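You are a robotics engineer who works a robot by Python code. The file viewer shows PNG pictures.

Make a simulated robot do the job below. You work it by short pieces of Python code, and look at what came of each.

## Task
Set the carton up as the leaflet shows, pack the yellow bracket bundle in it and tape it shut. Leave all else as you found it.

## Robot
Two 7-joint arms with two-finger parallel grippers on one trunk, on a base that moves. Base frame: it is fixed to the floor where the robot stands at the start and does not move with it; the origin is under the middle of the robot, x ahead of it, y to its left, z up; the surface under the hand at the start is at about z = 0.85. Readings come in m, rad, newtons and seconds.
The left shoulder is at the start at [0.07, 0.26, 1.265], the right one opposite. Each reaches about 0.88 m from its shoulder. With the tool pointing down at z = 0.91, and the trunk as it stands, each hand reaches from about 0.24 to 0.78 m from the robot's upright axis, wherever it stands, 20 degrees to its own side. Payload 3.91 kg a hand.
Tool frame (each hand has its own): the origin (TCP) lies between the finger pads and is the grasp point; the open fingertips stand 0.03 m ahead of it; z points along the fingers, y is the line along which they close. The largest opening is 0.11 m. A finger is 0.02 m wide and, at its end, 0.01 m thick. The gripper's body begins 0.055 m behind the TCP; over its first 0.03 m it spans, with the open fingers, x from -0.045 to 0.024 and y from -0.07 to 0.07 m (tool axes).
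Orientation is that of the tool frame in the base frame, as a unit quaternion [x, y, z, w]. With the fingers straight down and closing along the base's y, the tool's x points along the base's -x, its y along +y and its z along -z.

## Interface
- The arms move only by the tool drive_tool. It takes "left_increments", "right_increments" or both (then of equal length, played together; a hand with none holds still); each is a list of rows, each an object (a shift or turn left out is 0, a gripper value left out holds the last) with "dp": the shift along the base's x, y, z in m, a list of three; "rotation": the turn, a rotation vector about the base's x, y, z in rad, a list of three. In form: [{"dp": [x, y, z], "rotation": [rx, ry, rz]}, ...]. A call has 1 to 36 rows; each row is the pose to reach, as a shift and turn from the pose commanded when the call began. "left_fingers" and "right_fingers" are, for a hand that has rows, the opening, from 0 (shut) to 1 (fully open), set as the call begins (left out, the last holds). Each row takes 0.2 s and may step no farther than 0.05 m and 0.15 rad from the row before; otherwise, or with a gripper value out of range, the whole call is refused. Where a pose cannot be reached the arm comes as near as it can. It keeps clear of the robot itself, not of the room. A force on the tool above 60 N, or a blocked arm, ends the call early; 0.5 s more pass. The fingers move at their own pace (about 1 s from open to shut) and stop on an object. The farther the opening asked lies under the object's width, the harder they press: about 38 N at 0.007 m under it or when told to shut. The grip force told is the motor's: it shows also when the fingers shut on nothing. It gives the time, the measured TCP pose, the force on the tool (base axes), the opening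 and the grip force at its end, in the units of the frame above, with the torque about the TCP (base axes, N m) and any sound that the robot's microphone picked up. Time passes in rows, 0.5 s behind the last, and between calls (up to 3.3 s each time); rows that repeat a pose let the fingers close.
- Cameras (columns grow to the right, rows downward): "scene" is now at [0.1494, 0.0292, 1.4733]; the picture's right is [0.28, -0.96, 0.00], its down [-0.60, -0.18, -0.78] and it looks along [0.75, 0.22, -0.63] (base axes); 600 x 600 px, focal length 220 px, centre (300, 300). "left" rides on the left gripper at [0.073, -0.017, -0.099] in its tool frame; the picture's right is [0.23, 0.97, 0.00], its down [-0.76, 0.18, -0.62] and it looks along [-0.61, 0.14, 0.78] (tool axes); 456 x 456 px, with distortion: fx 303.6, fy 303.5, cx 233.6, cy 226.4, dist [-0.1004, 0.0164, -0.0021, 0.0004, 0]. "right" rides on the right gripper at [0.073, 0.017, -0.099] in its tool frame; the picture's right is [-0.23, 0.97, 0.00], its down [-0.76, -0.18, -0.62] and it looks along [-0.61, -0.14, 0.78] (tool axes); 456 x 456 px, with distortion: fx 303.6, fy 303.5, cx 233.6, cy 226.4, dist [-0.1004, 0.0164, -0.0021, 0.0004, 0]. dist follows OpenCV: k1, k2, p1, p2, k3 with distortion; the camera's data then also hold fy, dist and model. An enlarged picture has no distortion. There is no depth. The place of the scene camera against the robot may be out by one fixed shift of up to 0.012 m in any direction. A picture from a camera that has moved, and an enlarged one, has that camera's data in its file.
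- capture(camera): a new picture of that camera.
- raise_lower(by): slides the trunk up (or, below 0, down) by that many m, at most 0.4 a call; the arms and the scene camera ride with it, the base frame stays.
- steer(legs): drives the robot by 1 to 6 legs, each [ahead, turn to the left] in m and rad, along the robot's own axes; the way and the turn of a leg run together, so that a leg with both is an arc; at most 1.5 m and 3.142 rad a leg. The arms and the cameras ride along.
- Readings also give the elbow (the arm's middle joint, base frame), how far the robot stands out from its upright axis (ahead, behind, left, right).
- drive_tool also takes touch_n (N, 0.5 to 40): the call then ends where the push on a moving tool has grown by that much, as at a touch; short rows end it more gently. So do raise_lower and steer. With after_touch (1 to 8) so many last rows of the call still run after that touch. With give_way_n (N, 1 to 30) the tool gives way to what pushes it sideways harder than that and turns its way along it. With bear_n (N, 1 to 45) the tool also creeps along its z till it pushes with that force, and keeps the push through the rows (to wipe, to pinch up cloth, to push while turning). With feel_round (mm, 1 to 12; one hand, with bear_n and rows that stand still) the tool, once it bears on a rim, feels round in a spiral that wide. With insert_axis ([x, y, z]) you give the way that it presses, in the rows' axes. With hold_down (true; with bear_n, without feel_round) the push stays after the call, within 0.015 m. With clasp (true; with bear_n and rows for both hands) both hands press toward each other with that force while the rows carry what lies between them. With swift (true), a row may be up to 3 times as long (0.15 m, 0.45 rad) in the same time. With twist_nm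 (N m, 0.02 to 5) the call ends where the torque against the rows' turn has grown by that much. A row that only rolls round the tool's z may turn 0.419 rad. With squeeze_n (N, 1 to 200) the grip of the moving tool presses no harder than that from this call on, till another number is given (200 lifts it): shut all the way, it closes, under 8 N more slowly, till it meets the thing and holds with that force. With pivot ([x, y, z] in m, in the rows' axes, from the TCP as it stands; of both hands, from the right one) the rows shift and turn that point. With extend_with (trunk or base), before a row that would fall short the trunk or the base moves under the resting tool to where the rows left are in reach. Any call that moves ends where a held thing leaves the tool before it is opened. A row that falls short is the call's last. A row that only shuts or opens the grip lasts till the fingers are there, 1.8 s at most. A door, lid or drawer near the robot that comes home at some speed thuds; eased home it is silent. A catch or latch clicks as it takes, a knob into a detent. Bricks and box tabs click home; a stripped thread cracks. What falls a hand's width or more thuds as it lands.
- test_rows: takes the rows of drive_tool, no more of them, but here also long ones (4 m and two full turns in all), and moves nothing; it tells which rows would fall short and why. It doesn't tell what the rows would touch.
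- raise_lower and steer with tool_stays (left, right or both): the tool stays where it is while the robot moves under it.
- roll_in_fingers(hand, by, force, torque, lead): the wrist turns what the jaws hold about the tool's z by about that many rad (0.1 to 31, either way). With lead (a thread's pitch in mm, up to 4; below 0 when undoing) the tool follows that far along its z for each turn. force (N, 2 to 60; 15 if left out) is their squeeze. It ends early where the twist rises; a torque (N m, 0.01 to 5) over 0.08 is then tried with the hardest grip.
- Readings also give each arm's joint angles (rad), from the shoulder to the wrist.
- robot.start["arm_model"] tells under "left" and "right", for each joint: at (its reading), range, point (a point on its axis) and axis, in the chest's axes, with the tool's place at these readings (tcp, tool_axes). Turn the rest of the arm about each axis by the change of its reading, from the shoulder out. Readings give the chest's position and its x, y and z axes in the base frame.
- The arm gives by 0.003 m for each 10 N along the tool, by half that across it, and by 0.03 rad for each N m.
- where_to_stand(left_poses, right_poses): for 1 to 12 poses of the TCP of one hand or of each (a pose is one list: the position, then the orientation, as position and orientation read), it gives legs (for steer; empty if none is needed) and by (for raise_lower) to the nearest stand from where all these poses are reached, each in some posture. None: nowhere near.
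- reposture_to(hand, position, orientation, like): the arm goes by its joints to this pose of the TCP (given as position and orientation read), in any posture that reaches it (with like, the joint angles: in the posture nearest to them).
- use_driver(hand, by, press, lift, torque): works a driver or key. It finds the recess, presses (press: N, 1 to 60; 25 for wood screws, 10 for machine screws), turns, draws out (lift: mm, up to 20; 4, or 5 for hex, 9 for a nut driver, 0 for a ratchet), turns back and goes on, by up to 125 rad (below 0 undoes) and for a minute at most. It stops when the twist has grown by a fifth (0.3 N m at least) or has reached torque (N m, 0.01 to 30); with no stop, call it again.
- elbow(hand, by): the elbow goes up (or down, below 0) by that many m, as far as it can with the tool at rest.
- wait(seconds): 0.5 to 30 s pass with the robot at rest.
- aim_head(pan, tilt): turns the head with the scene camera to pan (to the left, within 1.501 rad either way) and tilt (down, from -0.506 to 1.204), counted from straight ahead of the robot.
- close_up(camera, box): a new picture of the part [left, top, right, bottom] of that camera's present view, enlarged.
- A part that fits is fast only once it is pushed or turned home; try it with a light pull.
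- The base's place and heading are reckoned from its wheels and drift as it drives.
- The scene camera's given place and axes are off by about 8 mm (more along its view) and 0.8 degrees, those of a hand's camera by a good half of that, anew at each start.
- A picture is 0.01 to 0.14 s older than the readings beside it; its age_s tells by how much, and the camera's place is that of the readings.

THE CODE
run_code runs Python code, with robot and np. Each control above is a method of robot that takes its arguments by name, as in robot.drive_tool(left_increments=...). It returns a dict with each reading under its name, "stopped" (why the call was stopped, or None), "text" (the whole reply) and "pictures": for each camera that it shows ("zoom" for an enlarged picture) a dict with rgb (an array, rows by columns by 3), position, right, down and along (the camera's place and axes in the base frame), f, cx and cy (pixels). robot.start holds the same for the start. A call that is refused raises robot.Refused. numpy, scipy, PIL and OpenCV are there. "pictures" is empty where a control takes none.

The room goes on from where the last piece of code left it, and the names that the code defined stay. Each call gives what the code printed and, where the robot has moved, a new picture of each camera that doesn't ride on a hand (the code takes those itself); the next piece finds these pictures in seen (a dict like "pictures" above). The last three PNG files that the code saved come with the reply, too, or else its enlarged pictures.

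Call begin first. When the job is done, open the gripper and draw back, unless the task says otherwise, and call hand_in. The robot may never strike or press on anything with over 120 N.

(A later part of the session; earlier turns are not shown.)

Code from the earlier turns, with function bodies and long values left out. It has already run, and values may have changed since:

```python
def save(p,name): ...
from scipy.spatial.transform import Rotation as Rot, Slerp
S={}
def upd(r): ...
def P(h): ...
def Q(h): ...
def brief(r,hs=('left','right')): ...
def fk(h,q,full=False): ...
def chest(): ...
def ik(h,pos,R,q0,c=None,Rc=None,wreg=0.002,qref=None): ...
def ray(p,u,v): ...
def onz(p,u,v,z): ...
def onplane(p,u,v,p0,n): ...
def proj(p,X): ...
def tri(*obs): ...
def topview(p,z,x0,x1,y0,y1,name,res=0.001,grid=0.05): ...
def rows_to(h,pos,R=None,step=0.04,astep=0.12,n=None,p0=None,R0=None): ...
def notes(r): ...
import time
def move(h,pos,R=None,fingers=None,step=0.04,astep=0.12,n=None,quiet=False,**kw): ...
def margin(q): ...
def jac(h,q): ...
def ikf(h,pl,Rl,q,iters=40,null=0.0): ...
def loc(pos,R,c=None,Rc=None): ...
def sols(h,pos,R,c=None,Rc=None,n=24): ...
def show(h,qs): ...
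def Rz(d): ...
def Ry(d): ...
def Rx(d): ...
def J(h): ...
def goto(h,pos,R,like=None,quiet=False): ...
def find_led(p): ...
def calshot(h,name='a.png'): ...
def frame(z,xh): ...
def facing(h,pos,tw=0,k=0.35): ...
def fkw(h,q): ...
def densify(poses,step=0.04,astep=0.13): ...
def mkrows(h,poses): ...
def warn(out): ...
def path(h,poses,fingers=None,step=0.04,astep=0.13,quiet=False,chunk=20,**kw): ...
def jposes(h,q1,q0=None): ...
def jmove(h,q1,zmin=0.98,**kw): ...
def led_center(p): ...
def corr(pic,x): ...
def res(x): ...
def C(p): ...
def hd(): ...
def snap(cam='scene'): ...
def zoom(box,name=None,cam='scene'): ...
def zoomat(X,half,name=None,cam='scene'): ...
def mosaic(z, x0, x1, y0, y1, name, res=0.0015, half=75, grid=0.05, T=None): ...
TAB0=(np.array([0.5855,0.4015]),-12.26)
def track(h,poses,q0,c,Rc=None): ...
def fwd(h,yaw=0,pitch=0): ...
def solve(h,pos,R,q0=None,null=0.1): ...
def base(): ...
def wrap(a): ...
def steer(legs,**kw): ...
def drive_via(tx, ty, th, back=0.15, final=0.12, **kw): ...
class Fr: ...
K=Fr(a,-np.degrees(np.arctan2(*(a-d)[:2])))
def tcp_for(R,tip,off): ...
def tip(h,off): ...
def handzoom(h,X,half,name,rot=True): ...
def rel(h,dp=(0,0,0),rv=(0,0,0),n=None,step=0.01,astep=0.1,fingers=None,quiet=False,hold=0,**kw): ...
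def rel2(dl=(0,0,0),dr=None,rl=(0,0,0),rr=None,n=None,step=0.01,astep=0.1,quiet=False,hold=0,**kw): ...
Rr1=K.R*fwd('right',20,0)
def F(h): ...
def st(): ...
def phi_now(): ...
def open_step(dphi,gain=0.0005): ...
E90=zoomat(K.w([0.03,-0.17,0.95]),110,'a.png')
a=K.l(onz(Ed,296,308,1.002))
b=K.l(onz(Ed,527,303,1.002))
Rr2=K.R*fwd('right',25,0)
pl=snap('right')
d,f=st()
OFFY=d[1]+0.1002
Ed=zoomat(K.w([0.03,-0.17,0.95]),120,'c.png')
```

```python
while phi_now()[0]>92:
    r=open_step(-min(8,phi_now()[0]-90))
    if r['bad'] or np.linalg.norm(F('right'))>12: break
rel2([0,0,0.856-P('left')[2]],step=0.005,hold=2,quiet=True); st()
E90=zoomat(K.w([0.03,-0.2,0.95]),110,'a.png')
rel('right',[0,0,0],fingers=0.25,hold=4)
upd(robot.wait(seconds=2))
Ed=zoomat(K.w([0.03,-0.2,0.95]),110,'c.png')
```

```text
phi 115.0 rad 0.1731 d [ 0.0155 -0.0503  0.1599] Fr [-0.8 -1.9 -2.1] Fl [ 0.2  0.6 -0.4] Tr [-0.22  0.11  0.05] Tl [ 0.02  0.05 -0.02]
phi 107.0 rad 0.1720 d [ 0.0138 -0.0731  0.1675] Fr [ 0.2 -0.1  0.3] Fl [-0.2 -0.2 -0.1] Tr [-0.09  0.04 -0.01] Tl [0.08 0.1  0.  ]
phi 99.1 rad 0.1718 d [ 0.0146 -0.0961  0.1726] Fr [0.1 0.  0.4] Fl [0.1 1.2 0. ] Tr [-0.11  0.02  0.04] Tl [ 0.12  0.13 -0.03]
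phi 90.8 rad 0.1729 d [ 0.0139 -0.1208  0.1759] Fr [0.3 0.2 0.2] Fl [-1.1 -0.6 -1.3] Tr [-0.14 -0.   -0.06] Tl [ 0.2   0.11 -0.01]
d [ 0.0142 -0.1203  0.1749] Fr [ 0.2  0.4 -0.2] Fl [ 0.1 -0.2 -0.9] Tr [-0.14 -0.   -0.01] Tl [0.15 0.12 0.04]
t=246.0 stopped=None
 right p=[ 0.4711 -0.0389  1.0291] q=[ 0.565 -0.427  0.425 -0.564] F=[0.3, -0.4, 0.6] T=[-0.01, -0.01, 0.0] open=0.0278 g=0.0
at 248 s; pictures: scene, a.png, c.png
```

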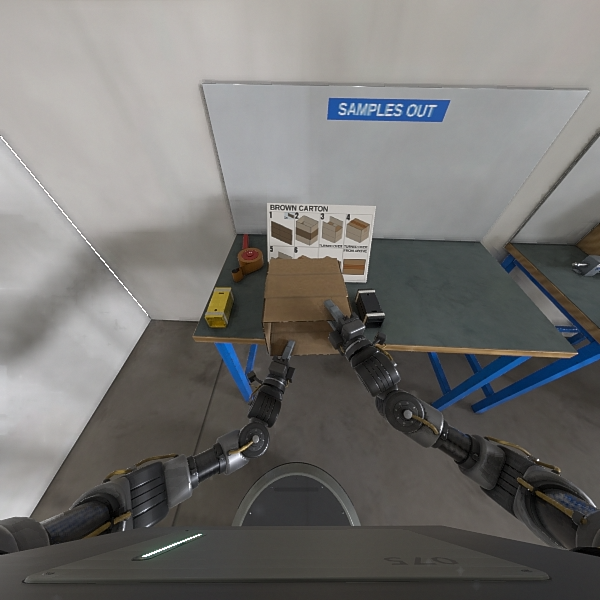

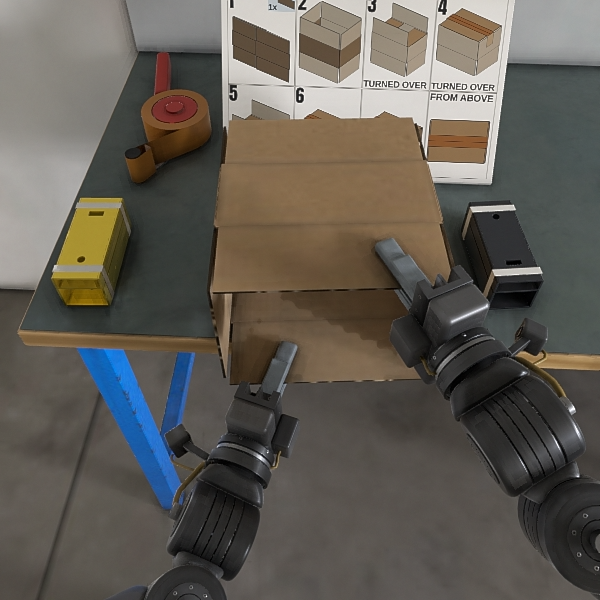

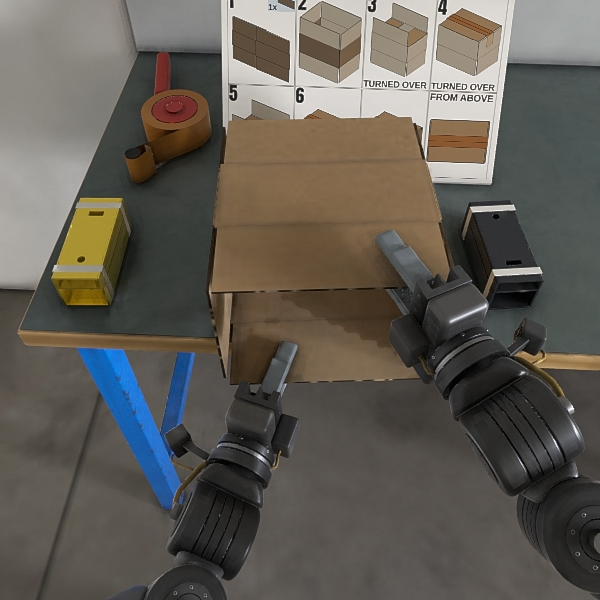

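```python
rel('right',[0,0,0],fingers=0.0,hold=3)
r=upd(robot.raise_lower(by=0.10)); warn(r); st()
steer([[-0.2,0]])
def RB(): b=base(); return Fr(b[:2],np.degrees(b[2]))
def rigid_rows(keys,pivot,step=0.03,astep=0.09):
    # keys: list of (shift, Rot) of the pivot, relative to now
    ps=densify([(np.zeros(3),Rot.identity())]+[(np.array(d,float),R) for d,R in keys],step,astep)
    out={}
    for h in('left','right'):
        v=P(h)-pivot
        out[h+'_increments']=[{'dp':list(map(float,d+R.apply(v)-v)),'rotation':list(map(float,R.as_rotvec()))} for d,R in ps]
    return out
B=RB(); mid=(P('left')+P('right'))/2; print(B.l(mid),S['chest position'],B.l(P('left')),B.l(P('right')))
KY=Rz(K.yaw+1.2)
def about(Rf,R): return Rf*R*Rf.inv()
tgt=B.w([0.5,0,1.13])
keys=[((tgt-mid)*0.5,about(KY,Ry(45))),(tgt-mid,about(KY,Ry(90)))]
rows=rigid_rows(keys,mid); print(len(rows['left_increments']))
print(robot.test_rows(**rows)['text'])
```

```text
t=249.4 stopped=None
 right p=[ 0.4709 -0.0391  1.0296] q=[ 0.566 -0.427  0.425 -0.563] F=[0.1, 0.3, -0.4] T=[-0.03, 0.0, -0.01] open=0.0029 g=38.1
d [ 0.0135 -0.1214  0.1742] Fr [-1.   0.3 -0.2] Fl [-0.9  0.9 -0.8] Tr [-0.08 -0.01  0.03] Tl [ 0.14  0.14 -0.03]
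base [-0.2302  0.1759 -0.166 ] -9.511099399171666 stopped None out [0.565, 0.284, 0.376, 0.489]
[ 0.5258 -0.0322  1.0431] [-0.2264, 0.1763, 1.4142] [0.5177 0.0286 0.9554] [ 0.5338 -0.0931  1.1308]
18
left hand would fall short: row 15, 16, 17, 18 (row 15: the arm would meet the robot's body; short by 0.007 m and 0.052 rad; another posture of the arm reaches the last pose; with extend_with the robot looks for a place from which the rows are in reach)
at 253 s; pictures: scene
```

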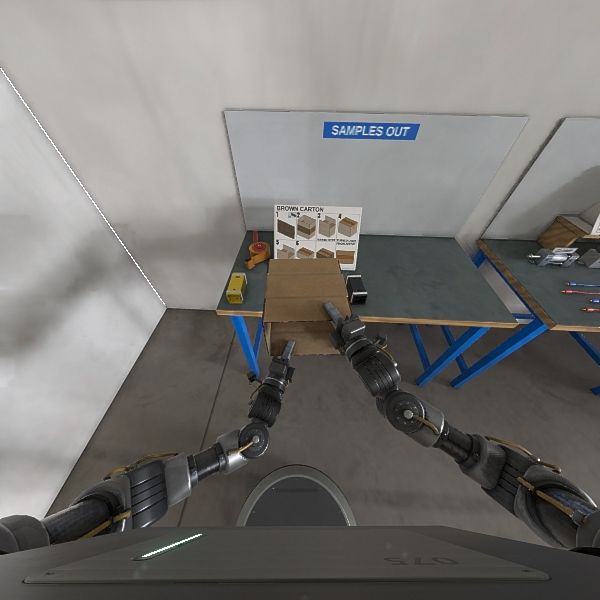

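```python
for yaw in (-20,-45):
  for tx,ty,tz in ((0.5,0,1.13),(0.55,0.05,1.13),(0.5,0.05,1.2)):
    tgt=B.w([tx,ty,tz])
    keys=[((tgt-mid)*f,Rz(yaw*f)*about(KY,Ry(90*f))) for f in (0.25,0.5,0.75,1)]
    rows=rigid_rows(keys,mid); print(yaw,tx,ty,tz,len(rows['left_increments']),robot.test_rows(**rows)['text'][:260])
print(J('left'),J('right'))
```

```text
-20 0.5 0 1.13 20 every row is in reach
-20 0.55 0.05 1.13 20 every row is in reach
-20 0.5 0.05 1.2 20 every row is in reach
-45 0.5 0 1.13 20 right hand would fall short: row 18, 19, 20 (row 18: the arm would meet the robot's body; short by 0.008 m and 0.14 rad; another posture of the arm reaches the last pose; with extend_with the robot looks for a place from which the rows are in reach)
-45 0.55 0.05 1.13 20 right hand would fall short: row 19, 20 (row 19: the arm would meet the robot's body; short by 0.004 m and 0.087 rad; another posture of the arm reaches the last pose; with extend_with the robot looks for a place from which the rows are in reach)
-45 0.5 0.05 1.2 20 right hand would fall short: row 13, 14, 15, 16, 17, 18, 19, 20 (row 13: the arm would meet the robot's body; short by 0.003 m and 0.105 rad; another posture of the arm reaches the last pose; with extend_with the robot looks for a place from which the rows are
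[ 0.194  0.176 -1.162  1.375  0.798  0.023 -1.196] [ 0.243  0.476 -0.941  2.049  0.48  -0.428 -1.257]
at 253 s; pictures: scene
```

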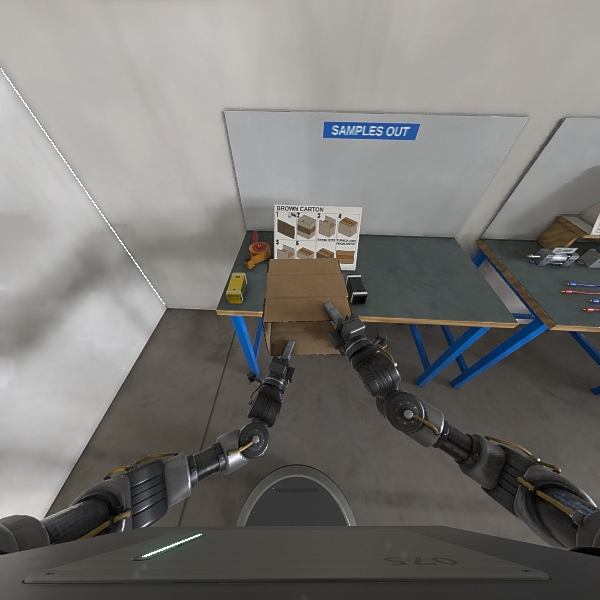

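```python
tgt=B.w([0.52,0.02,1.17]); yaw=-20
keys=[((tgt-mid)*f,Rz(yaw*f)*about(KY,Ry(90*f))) for f in (0.25,0.5,0.75,1)]
rows=rigid_rows(keys,mid,step=0.02,astep=0.05); print(len(rows['left_increments']))
t=robot.test_rows(**rows)['text']; print(t)
if 'every row' in t:
    r=upd(robot.drive_tool(**rows)); warn(r); brief(r); print(J('left'),J('right'))
```

```text
36
every row is in reach
t=260.8 stopped=None
 left p=[0.2347 0.2047 1.1772] q=[ 0.843  0.508 -0.147  0.095] F=[-1.1, 0.6, -2.5] T=[0.24, 0.06, -0.04] open=0.0027 g=38.4
 right p=[0.3317 0.0153 1.1642] q=[-0.506  0.836  0.109  0.179] F=[1.7, 0.7, -0.2] T=[-0.07, 0.04, -0.1] open=0.0029 g=37.6
[ 1.517  0.506 -1.449  1.976 -1.349  0.127  1.168] [ 1.461  0.384 -1.41   1.56  -1.265 -0.063  1.456]
at 261 s; pictures: scene
```

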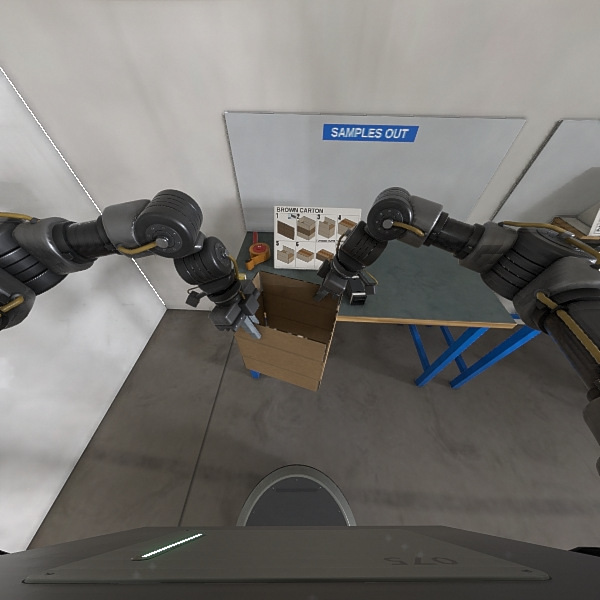

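```python
def gun_tool(beta,camup,hg=0.19,mg=-0.056):
    # tool pose in the gun frame (axes: m, h, g with g = h x m, stored as columns x=h,y=m,z=g)
    b=np.radians(beta); z=np.array([-np.sin(b),0,-np.cos(b)]); x=np.array([np.cos(b),0,-np.sin(b)])*(1 if camup else -1)
    return np.array([hg,mg,0.008]),frame(z,x)
def gun_R(psi,alpha):
    a=np.radians(alpha); d=Rz(psi).apply([1,0,0]); up=np.array([0,0,1.])
    h=up*np.cos(a)+d*np.sin(a); m=d*np.cos(a)-up*np.sin(a)
    return Rot.from_matrix(np.c_[h,m,np.cross(h,m)])
def stroke(xb,yb,psi,zt,beta,camup):
    tp,tR=gun_tool(beta,camup); d=Rz(psi).apply([1,0,0]); out=[]
    for s,dz,al in [(-0.137,-0.05,-20),(-0.137,0,-10),(-0.12,0.013,10),(-0.06,0.013,25),(0,0.013,35),(0.06,0.013,45),(0.12,0.013,55),(0.137,0,65),(0.137,-0.05,70)]:
        G=gun_R(psi,al); o=np.array([xb,yb,zt+dz])+d*s
        out.append((o+G.apply(tp),G*tR))
    return out
c=np.array([0,0,1.42])
for h,psis in(('left',(0,30,60,90)),('right',(180,150,120,90))):
  for psi in psis:
    for beta,camup in((35,True),(35,False)):
        best=None
        for xb,yb in((0.42,0),(0.5,0),(0.45,0.1),(0.45,-0.1)):
            ps=stroke(xb,yb,psi,1.04,beta,camup)
            for q0 in sols(h,*ps[0],c,np.eye(3),n=6)[:2]:
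                ms,qs=track(h,ps,q0,c,np.eye(3))
                if best is None or ms.min()>best[0]: best=(ms.min(),xb,yb,np.round(qs[0],1),np.round(qs[-1],1))
        print(h,psi,beta,camup,best)
```

```text
left 0 35 True None
left 0 35 False None
left 30 35 True (np.float64(-4.402373938772945), 0.45, -0.1, array([ 0.7, -0.3, -1.7,  2.1, -0.5, -1.8, -1.9]), array([ 0.7, -0.1, -0.7,  2. ,  1.4, -2. , -3. ]))
left 30 35 False (np.float64(-6.0308582270551145), 0.42, 0, array([ 0.6, -0.1, -1.7,  2.4, -0.7, -2. ,  1.2]), array([ 1.1,  0. ,  1.5,  0.3, -0.6, -1.8, -0.2]))
left 60 35 True (np.float64(-3.508954032311685), 0.5, 0, array([ 0.9, -0.3, -1.7,  1.8, -0.2, -1.9, -1.9]), array([ 0.5,  0.3, -0.6,  2.2,  1.4, -1.9, -2.9]))
left 60 35 False (np.float64(-2.542787310944367), 0.5, 0, array([ 0.9, -0.3, -1.7,  1.8, -0.2, -1.9,  1.3]), array([ 0.8, -0.4,  0.9,  1.4,  1.3, -1.9, -1.5]))
left 90 35 True None
left 90 35 False None
right 180 35 True (np.float64(-5.396860575801018), 0.42, 0, array([ 1.5,  0.1, -2.1,  0.7, -0.2,  1.1, -1.5]), array([-0.8, -0.4,  0.6,  2.5, -1.5, -0.3, -3. ]))
right 180 35 False (np.float64(-1.4719995962566168), 0.42, 0, array([ 1.5,  0.1, -2.1,  0.6, -0.2,  1.1,  1.5]), array([-0.9,  0.3, -0.6,  2.5, -0.3, -0.2, -1.6]))
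right 150 35 True (np.float64(-1.4211195681269584), 0.42, 0, array([ 1.4,  0.7, -1.7,  1.5, -0.4,  0.3, -1.5]), array([ 1. , -0.4, -2.2,  2.1, -0.4, -1.9, -2.2]))
right 150 35 False (np.float64(-1.3782832990909561), 0.5, 0, array([ 1.3,  0.5, -1.5,  1. , -0.7,  0.5,  1.4]), array([ 1.3, -0.4, -2.3,  2.1, -0.4, -1.7,  1.2]))
right 120 35 True (np.float64(-2.1331494056885543), 0.5, 0, array([ 1.2,  0.9, -1.5,  1.8, -0.4, -0.2, -1.3]), array([ 0.9, -0.3, -1.7,  1.5, -0.8, -1.9, -2. ]))
right 120 35 False (np.float64(-2.398342209371511), 0.5, 0, array([ 1.3,  0.9, -1.6,  1.8, -0.3, -0.2,  1.8]), array([ 1.1, -0.3, -2.2,  1.8,  0.5, -2. ,  0.5]))
right 90 35 True (np.float64(-3.4085235373849265), 0.45, -0.1, array([-0.1,  1.3, -0.4,  2.4, -0.2, -0.8, -1.4]), array([ 1. , -0.3, -1.5,  1.3, -1.4, -1.6, -1.3]))
right 90 35 False (np.float64(-4.434637348547932), 0.45, -0.1, array([ 0.2, -0. ,  0.3,  2.5,  1.2, -2. , -1.2]), array([ 0.7, -0.4, -1.1,  1.1, -0.8, -2. ,  2.1]))
at 261 s; pictures: none, as the robot has not moved
```

```python
SEEDS=[[1.3,0.8,-1.5,1.8,-0.6,0,1.3],[0.3,0.6,-0.9,1.6,0.4,0,-1.2],[1.0,0.8,-1.6,1.7,0.3,0.5,-1.5],[0.5,0.8,-0.8,1.8,0,0,1.2]]
def wrist_ok(h,ps,c):
    sh=c+np.array([0.07,0.26 if h=='left' else -0.26,0])
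    ds=[np.linalg.norm(p-R.apply([0,0,0.19])-sh) for p,R in ps]
    return min(ds)>0.30 and max(ds)<0.66
def best_track(h,ps,c):
    best=(-9,None,None)
    for s in SEEDS:
        q,e=ikf(h,*loc(*ps[0],c,np.eye(3)),s,null=0.2)
        if e>1e-3: continue
        ms,qs=track(h,ps,q,c,np.eye(3))
        if ms.min()>best[0]: best=(ms.min(),qs,ms)
    return best
t0=time.time(); RES=[]
for h,psis in(('left',(30,60,90)),('right',(180,150,120,90))):
  for psi in psis:
    for beta,camup in((0,True),(0,False),(35,True),(35,False)):
        top=[]
        for cz in (1.25,1.42):
          c=np.array([0,0,cz])
          for xb in (0.45,0.55,0.65):
            for yb in (-0.3,-0.15,0,0.15,0.3):
                ps=stroke(xb,yb,psi,1.04,beta,camup)[::2]
                if not wrist_ok(h,ps,c): continue
                m,qs,_=best_track(h,ps,c)
                if m>0: top.append((round(m,2),cz,xb,yb))
        top.sort(reverse=True); print(h,psi,beta,camup,[tuple(map(float,t)) for t in top[:4]])
    if time.time()-t0>200: break
print(time.time()-t0)
```

```text
left 30 0 True [(0.05, 1.25, 0.55, -0.15)]
left 30 0 False [(0.26, 1.42, 0.45, -0.15), (0.13, 1.25, 0.55, -0.15)]
left 30 35 True []
left 30 35 False []
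left 60 0 True [(0.17, 1.42, 0.65, 0.0), (0.14, 1.25, 0.65, 0.0), (0.06, 1.25, 0.55, 0.0)]
left 60 0 False [(0.29, 1.25, 0.65, 0.15), (0.2, 1.42, 0.65, 0.0), (0.16, 1.25, 0.65, 0.0), (0.14, 1.42, 0.55, 0.15)]
left 60 35 True []
left 60 35 False []
left 90 0 True [(0.28, 1.25, 0.65, 0.3), (0.26, 1.25, 0.65, 0.15)]
left 90 0 False [(0.43, 1.42, 0.65, 0.3), (0.31, 1.25, 0.65, 0.15), (0.22, 1.42, 0.55, 0.3), (0.22, 1.25, 0.65, 0.3)]
left 90 35 True [(0.2, 1.25, 0.65, 0.3), (0.12, 1.25, 0.55, 0.3), (0.09, 1.42, 0.65, 0.15)]
left 90 35 False [(0.06, 1.42, 0.65, 0.15)]
right 180 0 True []
right 180 0 False []
right 180 35 True []
right 180 35 False []
right 150 0 True []
right 150 0 False [(0.21, 1.42, 0.45, 0.15), (0.09, 1.42, 0.45, 0.0), (0.08, 1.25, 0.55, 0.15)]
right 150 35 True []
right 150 35 False []
right 120 0 True [(0.23, 1.25, 0.65, -0.15), (0.03, 1.25, 0.65, 0.0)]
right 120 0 False [(0.48, 1.42, 0.65, -0.15), (0.19, 1.42, 0.55, -0.15), (0.1, 1.42, 0.65, 0.0), (0.09, 1.42, 0.55, 0.0)]
right 120 35 True []
right 120 35 False []
right 90 0 True [(0.34, 1.25, 0.65, -0.3), (0.17, 1.25, 0.65, -0.15)]
right 90 0 False [(0.35, 1.42, 0.65, -0.3), (0.34, 1.25, 0.65, -0.3), (0.18, 1.42, 0.55, -0.3), (0.17, 1.25, 0.65, -0.15)]
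right 90 35 True []
right 90 35 False []
50.7099552154541
at 261 s; pictures: none, as the robot has not moved
```

```python
B=RB(); mid=(P('left')+P('right'))/2
for yaw,tx,ty,tz in ((20,0.53,0.03,1.17),(15,0.53,0.03,1.17),(10,0.53,0.03,1.17)):
    rows=rigid_rows([(B.w([tx,ty,tz])-mid,Rz(yaw))],mid,step=0.02,astep=0.05)
    t=robot.test_rows(**rows)['text']; print(yaw,t[:200])
    if 'every row' in t:
        r=upd(robot.drive_tool(**rows)); warn(r); brief(r); print(J('left'),J('right')); break
T=Fr(*TAB0)
print('robot in table frame',T.l(np.r_[base()[:2],0]),np.degrees(base()[2])-T.yaw)
```

```text
20 every row is in reach
t=263.1 stopped=None
 left p=[0.22   0.1904 1.1749] q=[ 0.742  0.647 -0.132  0.119] F=[-0.8, 0.8, -1.2] T=[0.35, 0.1, -0.13] open=0.0027 g=38.1
 right p=[0.3763 0.0461 1.1643] q=[-0.642  0.738  0.137  0.159] F=[0.4, 0.0, 0.9] T=[-0.29, -0.01, 0.1] open=0.0029 g=38.0
[ 1.541  0.492 -1.55   2.098 -1.236 -0.047  1.623] [ 1.529  0.19  -1.567  1.134 -1.21   0.218  0.949]
robot in table frame [-0.7491 -0.3936  0.    ] 2.7489006008283337
at 263 s; pictures: scene
```

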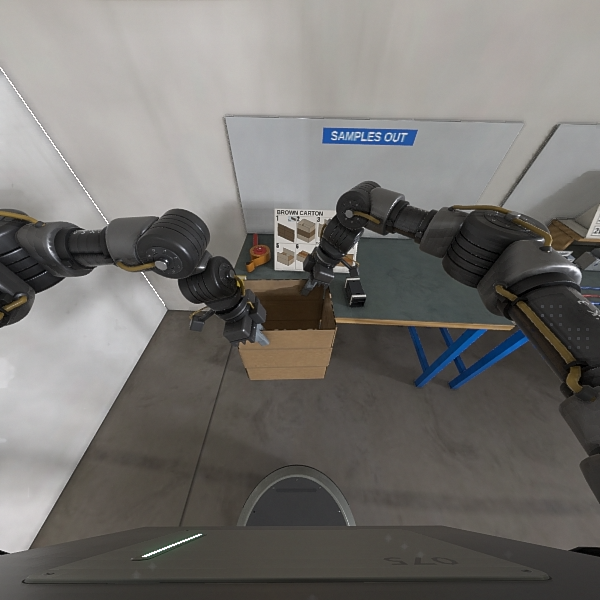

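```python
upd(robot.aim_head(pan=1.45,tilt=0.5)); save(snap(),'a.png')
upd(robot.aim_head(pan=-1.45,tilt=0.5))
```

```text
at 268 s; pictures: scene, a.png
```

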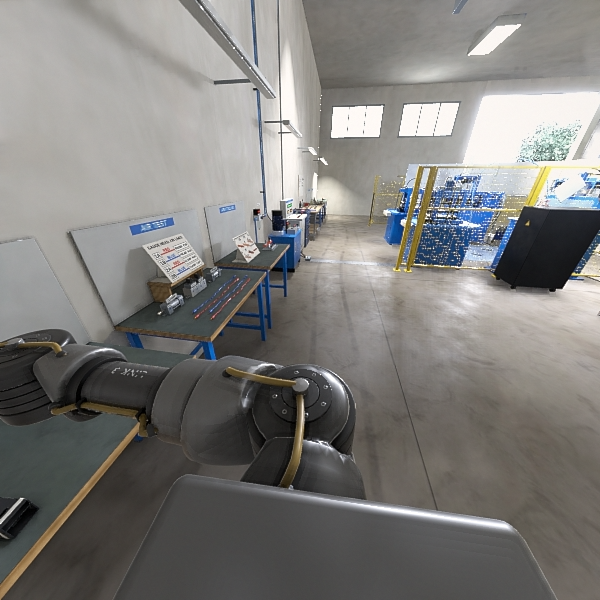

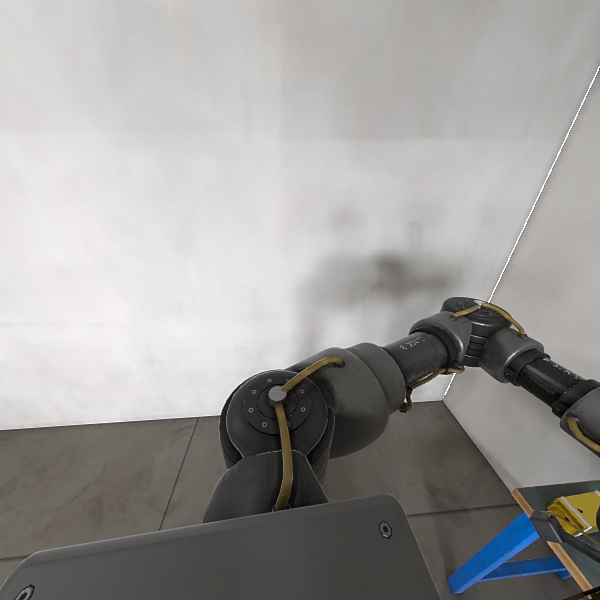

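```python
upd(robot.aim_head(pan=0,tilt=0.8))
def drive_T(X,Y,hdeg,**kw):
    p=T.w([X,Y,0]); return drive_via(p[0],p[1],T.yaw+hdeg,**kw)
drive_T(-0.33,-1.0,0,back=0,final=0.4)
brief(S)
print('robot in table frame',T.l(np.r_[base()[:2],0]),np.degrees(base()[2])-T.yaw)
M=mosaic(0.85,-0.1,0.7,-1.45,-0.45,'a.png',T=T.w)
```

```text
[[ 0.     1.554]
 [-0.607  0.   ]
 [ 0.    -1.602]
 [ 0.4    0.   ]]
base [ 0.0781 -0.5016 -0.164 ] -9.396507840145501 stopped None out [0.677, 0.284, 0.474, 0.369]
t=283.5 stopped=None
 left p=[ 0.5268 -0.488   1.1781] q=[ 0.742  0.647 -0.131  0.12 ] F=[-0.9, -0.5, -1.3] T=[0.13, 0.12, -0.17] open=0.0027 g=37.8
 right p=[ 0.6825 -0.6315  1.1666] q=[-0.642  0.737  0.14   0.156] F=[1.5, 0.3, -0.1] T=[-0.09, -0.03, 0.0] open=0.0029 g=37.8
robot in table frame [-0.3041 -0.9902  0.    ] 2.8634921598544985
at 284 s; pictures: scene, a.png
```

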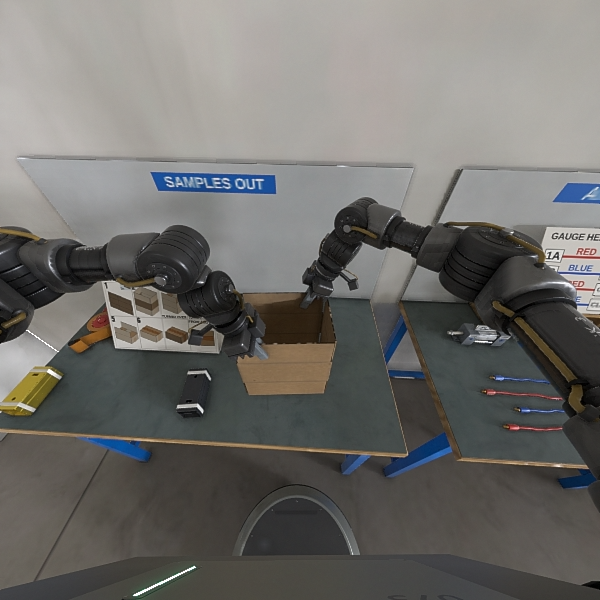

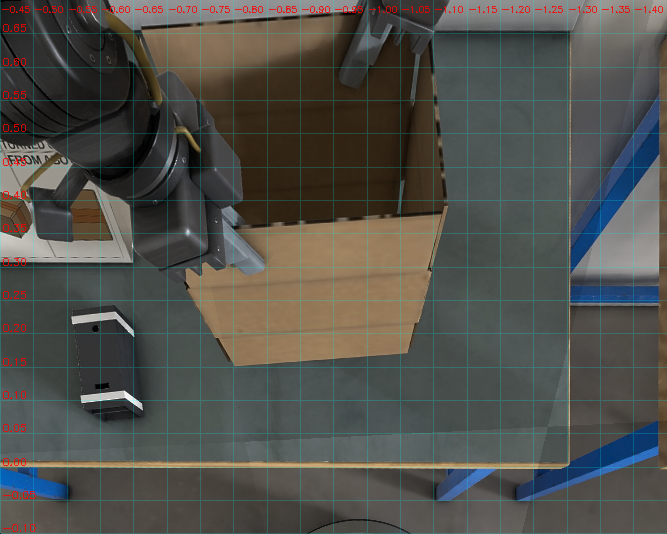

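```python
T=Fr(T.w([0.005,-0.012,0])[:2],T.yaw)
B=RB(); mid=(P('left')+P('right'))/2; print(T.l(mid))
tgt=T.w([0.215,-0.975,1.115])
rows=rigid_rows([(tgt-mid,Rz(-4))],mid,step=0.01,astep=0.05)
t=robot.test_rows(**rows)['text']; print(t[:200])
if 'every row' in t:
    r=upd(robot.drive_tool(**rows)); warn(r); brief(r)
    for i in range(10):
        rel2([0,0,-0.003],hold=3,quiet=True); f=F('left')+F('right'); print(((P('left')+P('right'))/2)[2],f)
        if f[2]>0.3: break
Ed=zoomat(T.w([0.215,-0.975,1.0]),100,'c.png')
```

```text
[ 0.2178 -0.9233  1.1724]
every row is in reach
t=286.4 stopped=None
 left p=[ 0.521  -0.5333  1.1208] q=[ 0.763  0.622 -0.134  0.115] F=[0.2, 0.1, -1.3] T=[-0.03, 0.0, -0.12] open=0.0027 g=38.4
 right p=[ 0.6674 -0.6864  1.1085] q=[-0.615  0.76   0.137  0.16 ] F=[0.1, -0.8, 0.4] T=[-0.01, -0.01, 0.08] open=0.0029 g=38.1
1.1125500000000001 [-0.1 -0.7 -1.5]
1.109 [ 0.   2.1 -0.5]
1.10615 [ 0.1  1.2 -2.3]
1.1043 [-0.2 -0.2  0.9]
at 290 s; pictures: scene, c.png
```

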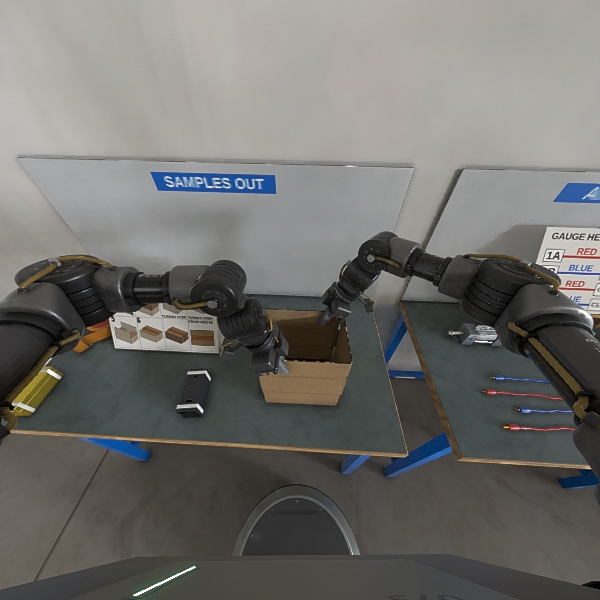

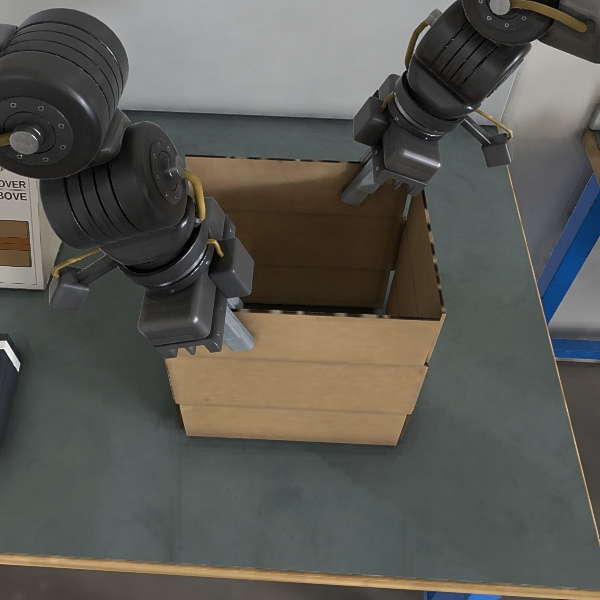

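```python
def Fm(sec=1.0):
    upd(robot.wait(seconds=sec)); return F('left'),F('right')
for i in range(4):
    fl,fr=Fm(1.5); print(((P('left')+P('right'))/2)[2],fl,fr)
    if (fl+fr)[2]>1.0: break
    rel2([0,0,-0.002],quiet=True)
```

```text
1.1043500000000002 [-1.2  1.  -1.6] [ 1.8 -0.5  1.3]
1.1025999999999998 [-1.9  1.3  0.7] [-0.3  1.3  4.3]
at 294 s; pictures: scene
```

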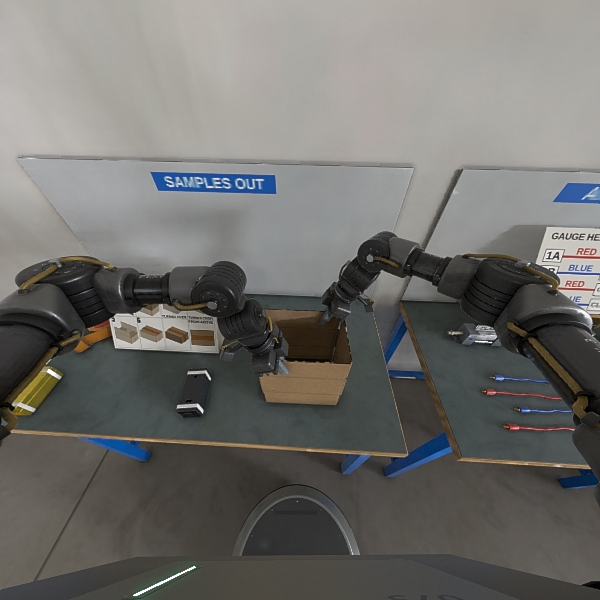

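```python
rel2([0,0,0.001],hold=3,left_fingers=0.3,right_fingers=0.3,quiet=True)
rel2([0,0,0.075],step=0.015,quiet=True)
rel2(T.R.apply([0.087,0.15,0.0]),T.R.apply([-0.087,-0.15,0.0]),step=0.03)
print(J('left'),J('right'))
Ed=zoomat(T.w([0.215,-0.975,1.0]),90,'c.png')
```

```text
t=298.9 stopped=None
 left p=[ 0.6349 -0.4031  1.183 ] q=[ 0.764  0.621 -0.136  0.115] F=[-0.4, -0.5, 0.1] T=[-0.04, 0.01, 0.0] open=0.0328 g=0.0
 right p=[ 0.5482 -0.8127  1.1727] q=[-0.614  0.76   0.136  0.16 ] F=[1.0, 0.1, 0.3] T=[-0.01, 0.03, 0.0] open=0.0330 g=0.1
[ 1.618  0.654 -1.641  1.754 -1.204  0.195  1.093] [ 1.477  0.817 -1.468  1.827 -1.257  0.162  1.075]
at 299 s; pictures: scene, c.png
```

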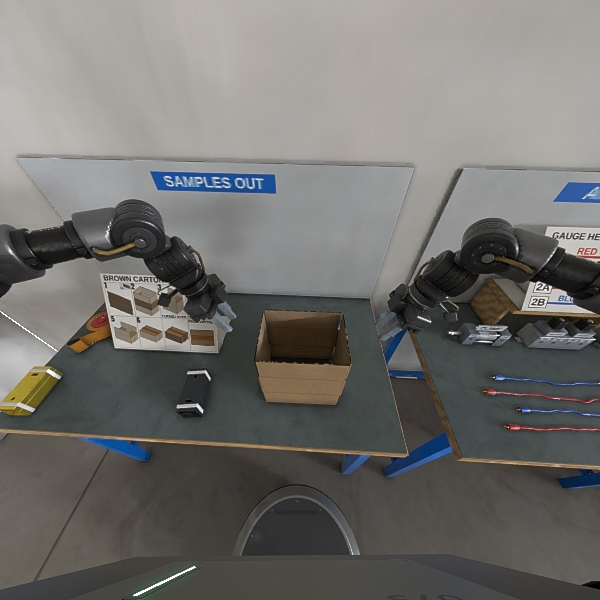

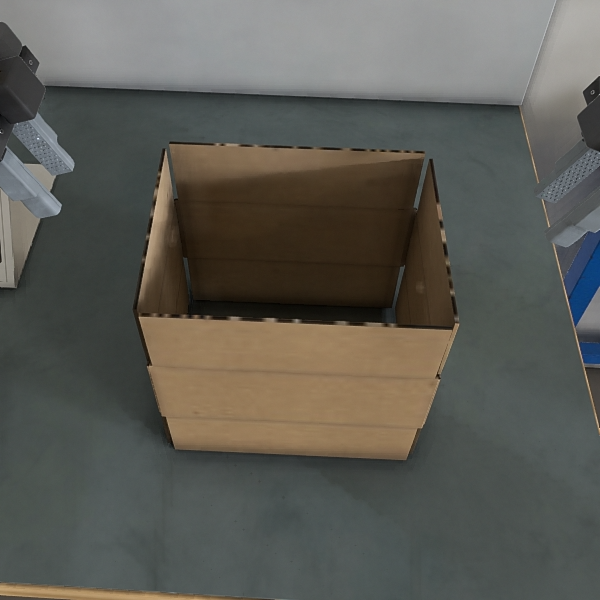

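```python
for nm,u,v,z in [('near top L',138,317,1.124),('near top R',451,329,1.124),('far top L',169,143,1.124),('far top R',424,153,1.124),('near foot L',175,449,.851),('near foot R',406,460,.851),('wall top L',147,366,1.039),('wall top R',439,378,1.039),('wall bot L',161,416,.936),('wall bot R',421,428,.936),('shortL far',164,149,1.12),('shortL near',135,310,1.12),('shortR far',432,160,1.12),('shortR near',458,322,1.12),('far wall topL',175,199,1.039),('far wall topR',417,209,1.039),('far foot L',192,301,.851),('far foot R',392,308,.851)]:
    print(nm,T.l(onz(Ed,u,v,z)))
print('table',T.l(onz(Ed,0,582,.851)),T.l(onz(Ed,400,598,.851)),T.l(onz(Ed,521,105,.851)),T.l(onz(Ed,598,420,.851)))
```

```text
near top L [ 0.1232 -0.8534  1.124 ]
near top R [ 0.1257 -1.0863  1.124 ]
far top L [ 0.2983 -0.8485  1.124 ]
far top R [ 0.2993 -1.0812  1.124 ]
near foot L [ 0.127 -0.854  0.851]
near foot R [ 0.1282 -1.0879  0.851 ]
wall top L [ 0.1252 -0.8492  1.039 ]
wall top R [ 0.1275 -1.0911  1.039 ]
wall bot L [ 0.1257 -0.8494  0.936 ]
wall bot R [ 0.127  -1.0908  0.936 ]
shortL far [ 0.2943 -0.8442  1.12  ]
shortL near [ 0.131  -0.8491  1.12  ]
shortR far [ 0.2948 -1.0886  1.12  ]
shortR near [ 0.134  -1.0932  1.12  ]
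far wall topL [ 0.2998 -0.8455  1.039 ]
far wall topR [ 0.3007 -1.0866  1.039 ]
far foot L [ 0.295  -0.8481  0.851 ]
far foot R [ 0.2984 -1.0831  0.851 ]
table [ 0.0041 -0.7145  0.851 ] [ 0.0095 -1.0745  0.851 ] [ 0.6488 -1.2954  0.851 ] [ 0.1788 -1.2923  0.851 ]
at 299 s; pictures: none, as the robot has not moved
```

```python
BX=Fr(T.w([0.2125,-0.9688,0])[:2],T.yaw+0.5)
def path2(pl,pr,step=0.03,astep=0.1,quiet=False,test=True,hold=0,**kw):
    # both hands through equally long lists of (pos,Rot)
    L=[(P('left'),Q('left'))]+list(pl); R_=[(P('right'),Q('right'))]+list(pr); ol=[];orr=[]
    for i in range(len(L)-1):
        n=1
        for A in (L,R_):
            n=max(n,int(np.ceil(max(np.linalg.norm(np.array(A[i+1][0])-A[i][0])/step,(A[i+1][1]*A[i][1].inv()).magnitude()/astep)-1e-9)))
        for A,o in((L,ol),(R_,orr)):
            rv=(A[i+1][1]*A[i][1].inv()).as_rotvec()
            for k in range(1,n+1): o.append((np.array(A[i][0])+(np.array(A[i+1][0])-A[i][0])*k/n,Rot.from_rotvec(rv*k/n)*A[i][1]))
    ol+=[ol[-1]]*hold; orr+=[orr[-1]]*hold
    for i in range(0,len(ol),36):
        rows=dict(left_increments=mkrows('left',ol[i:i+36]),right_increments=mkrows('right',orr[i:i+36]))
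        if test:
            t=robot.test_rows(**rows)['text']
            if 'every row' not in t: print('NOT MOVED:',t); return {'bad':True}
        out=upd(robot.drive_tool(**rows,**kw)); out['bad']=warn(out)
        if out['bad']: break
    if not quiet: brief(out); print('  j',J('left'),J('right'))
    return out
def short_pose(h,th,zh,r=0.055,gap=0.0,tilt=30,BXf=None):
    BXf=BX if BXf is None else BXf
    s=1 if h=='left' else -1; t=np.radians(tilt); th=np.radians(th)
    inw=np.array([0,-s,0.]); up=np.array([0,0,1.])
    z=inw*np.sin(t)-up*np.cos(t); R=frame(z,-inw)
    u=inw*np.sin(th)+up*np.cos(th); n=-inw*np.cos(th)+up*np.sin(th)
    xt=R.apply([1,0,0])
    tipc=np.array([0,s*0.1203,zh])+r*u+n*(0.0032+0.01*abs(xt@n)+gap)
    return BXf.w(tipc-0.03*z),BXf.R*R
ZH=1.0345
a=[short_pose(h,0,ZH,gap=0.04) for h in('left','right')]
r=path2([(a[0][0]+[0,0,0.05],a[0][1]),a[0]],[(a[1][0]+[0,0,0.05],a[1][1]),a[1]],left_fingers=0.0,right_fingers=0.0)
a=[short_pose(h,0,ZH,gap=0.004) for h in('left','right')]
r=path2([a[0]],[a[1]],step=0.01)
Ed=zoomat(BX.w([0,0,1.05]),100,'c.png')
```

```text
t=300.1 stopped=None
 left p=[ 0.629  -0.4198  1.1146] q=[ 0.75   0.61  -0.2    0.163] F=[-0.9, 1.0, 0.0] T=[0.04, 0.01, 0.01] open=0.0001 g=29.2
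 right p=[ 0.5523 -0.7886  1.1136] q=[-0.613  0.747  0.162  0.198] F=[-0.5, -0.9, -0.4] T=[-0.03, 0.04, 0.0] open=0.0000 g=29.6
  j [ 1.424  0.686 -1.623  1.696 -1.012  0.169  0.972] [ 1.333  0.801 -1.494  1.784 -1.079  0.105  0.99 ]
t=301.3 stopped=None
 left p=[ 0.6213 -0.4579  1.1166] q=[ 0.749  0.611 -0.199  0.162] F=[1.1, 0.0, 0.2] T=[-0.03, 0.01, -0.03] open=0.0001 g=29.5
 right p=[ 0.5587 -0.7514  1.1153] q=[-0.609  0.749  0.164  0.202] F=[0.2, 0.1, 0.5] T=[-0.01, -0.03, 0.03] open=0.0000 g=29.3
  j [ 1.422  0.609 -1.625  1.7   -1.     0.126  1.044] [ 1.325  0.728 -1.48   1.792 -1.073  0.056  1.065]
at 301 s; pictures: scene, c.png
```

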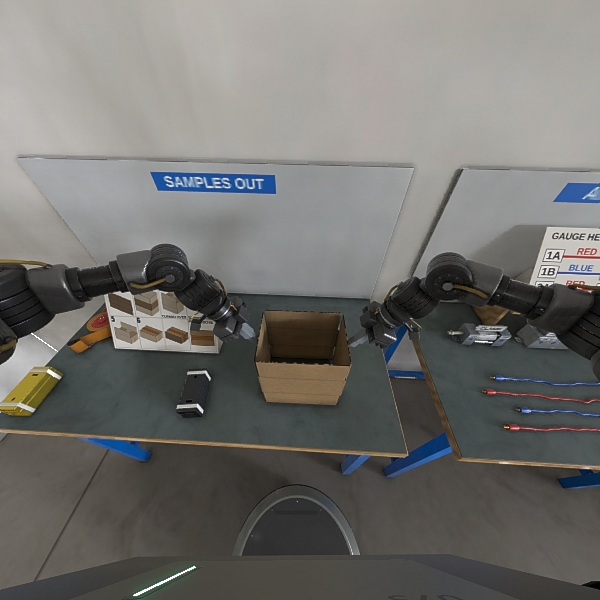

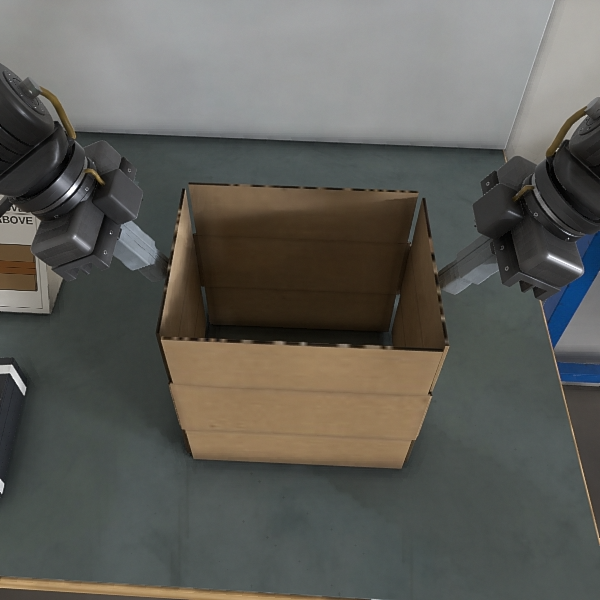

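```python
ths=np.arange(0,51,5)
r=path2([short_pose('left',t,ZH) for t in ths],[short_pose('right',t,ZH) for t in ths],hold=2)
Ed=zoomat(BX.w([0,0,1.05]),100,'c.png')
```

```text
t=304.0 stopped=None
 left p=[ 0.6089 -0.5067  1.1004] q=[ 0.748  0.61  -0.202  0.166] F=[2.2, 4.0, 0.1] T=[0.06, -0.04, 0.03] open=0.0001 g=29.7
 right p=[ 0.5706 -0.6981  1.1002] q=[-0.609  0.75   0.162  0.2  ] F=[-0.2, -5.4, 2.5] T=[-0.03, 0.02, 0.0] open=0.0000 g=29.0
  j [ 1.381  0.501 -1.616  1.667 -0.979  0.059  1.091] [ 1.297  0.597 -1.484  1.745 -1.061 -0.017  1.117]
at 304 s; pictures: scene, c.png
```

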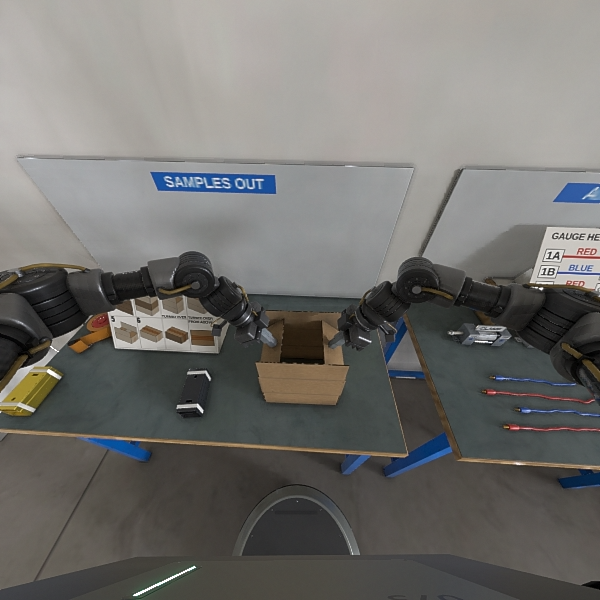

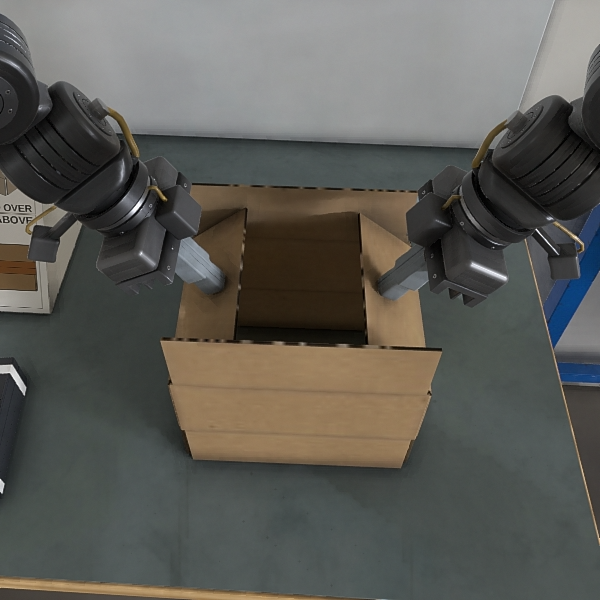

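```python
for a0,a1 in((55,75),(80,95),(100,115)):
    ths=np.arange(a0,a1+1,5)
    r=path2([short_pose('left',t,ZH) for t in ths],[short_pose('right',t,ZH) for t in ths],hold=3,quiet=True)
    print(a1,BX.R.inv().apply(F('left')),BX.R.inv().apply(F('right')))
    if r['bad'] or max(np.linalg.norm(F('left')),np.linalg.norm(F('right')))>10: break
Ed=zoomat(BX.w([0,0,1.05]),100,'c.png')
```

```text
75 [0.8898 4.0667 4.2   ] [ 0.7457 -5.0541  3.6   ]
95 [0.0167 2.8635 3.8   ] [-0.702  -3.0062  4.6   ]
115 [-0.5834 -0.6322  2.6   ] [0.1226 1.8641 3.8   ]
at 309 s; pictures: scene, c.png
```

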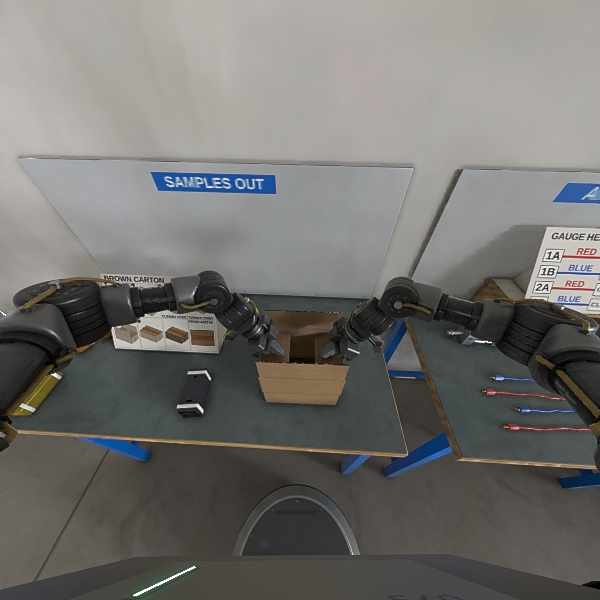

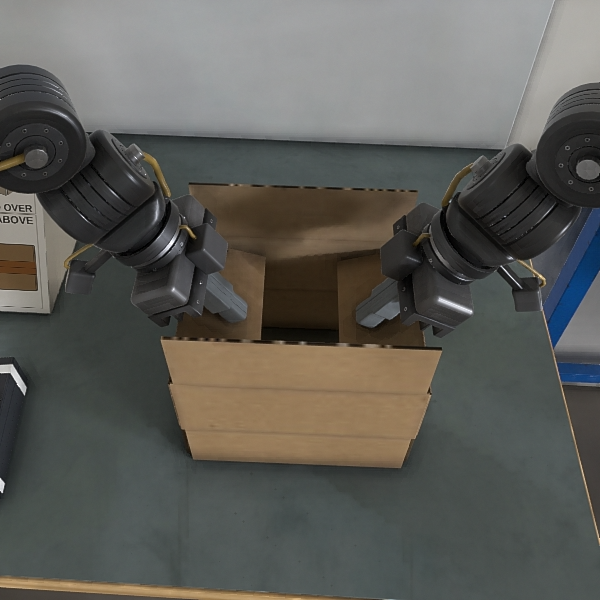

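```python
ths=np.arange(110,59,-5)
r=path2([short_pose('left',t,ZH) for t in ths],[short_pose('right',t,ZH) for t in ths],hold=3,quiet=True)
print(F('left'),F('right'))
Ed=zoomat(BX.w([0,0,1.05]),70,'c.png')
```

```text
[-0.2 -0.2  0.3] [-0.1  0.5  0. ]
at 312 s; pictures: scene, c.png
```

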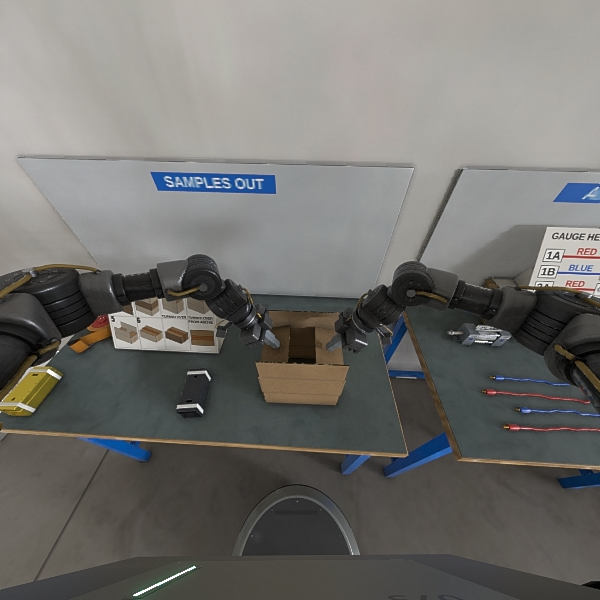

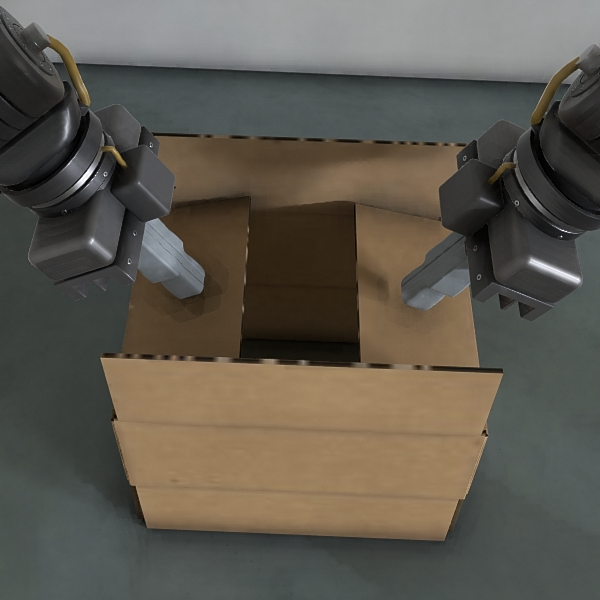

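```python
def on_bx(p,u,v,ax,val,BXf=None):
    BXf=BX if BXf is None else BXf
    n=np.zeros(3); n[ax]=1
    return BXf.l(onplane(p,u,v,BXf.w(n*val),BXf.R.apply(n)))
for u,v in((249,197),(356,202)):
    q=on_bx(Ed,u,v,0,0.0815); print(q,np.degrees(np.arcsin((q[2]-ZH-0.003)/0.085)))
```

```text
[0.0815 0.0428 1.0628] 17.30090437213755
[ 0.0815 -0.0379  1.0615] 16.426846238148258
at 312 s; pictures: none, as the robot has not moved
```

```python
ths=np.arange(70,131,5)
r=path2([short_pose('left',t,ZH) for t in ths],[short_pose('right',t,ZH) for t in ths],hold=3,quiet=True)
print(BX.R.inv().apply(F('left')),BX.R.inv().apply(F('right')))
Ed=zoomat(BX.w([0,0,1.05]),70,'a.png')
ths=np.arange(125,59,-5)
r=path2([short_pose('left',t,ZH) for t in ths],[short_pose('right',t,ZH) for t in ths],hold=2,quiet=True)
a=[short_pose(h,0,ZH,gap=0.05) for h in('left','right')]
r=path2([(a[0][0]+[0,0,0.03],a[0][1])],[(a[1][0]+[0,0,0.03],a[1][1])],quiet=True)
Ed=zoomat(BX.w([0,0,1.05]),70,'c.png')
```

```text
[ 0.2158 -2.5087  4.7   ] [-0.1423  3.1368  3.4   ]
at 320 s; pictures: scene, a.png, c.png
```

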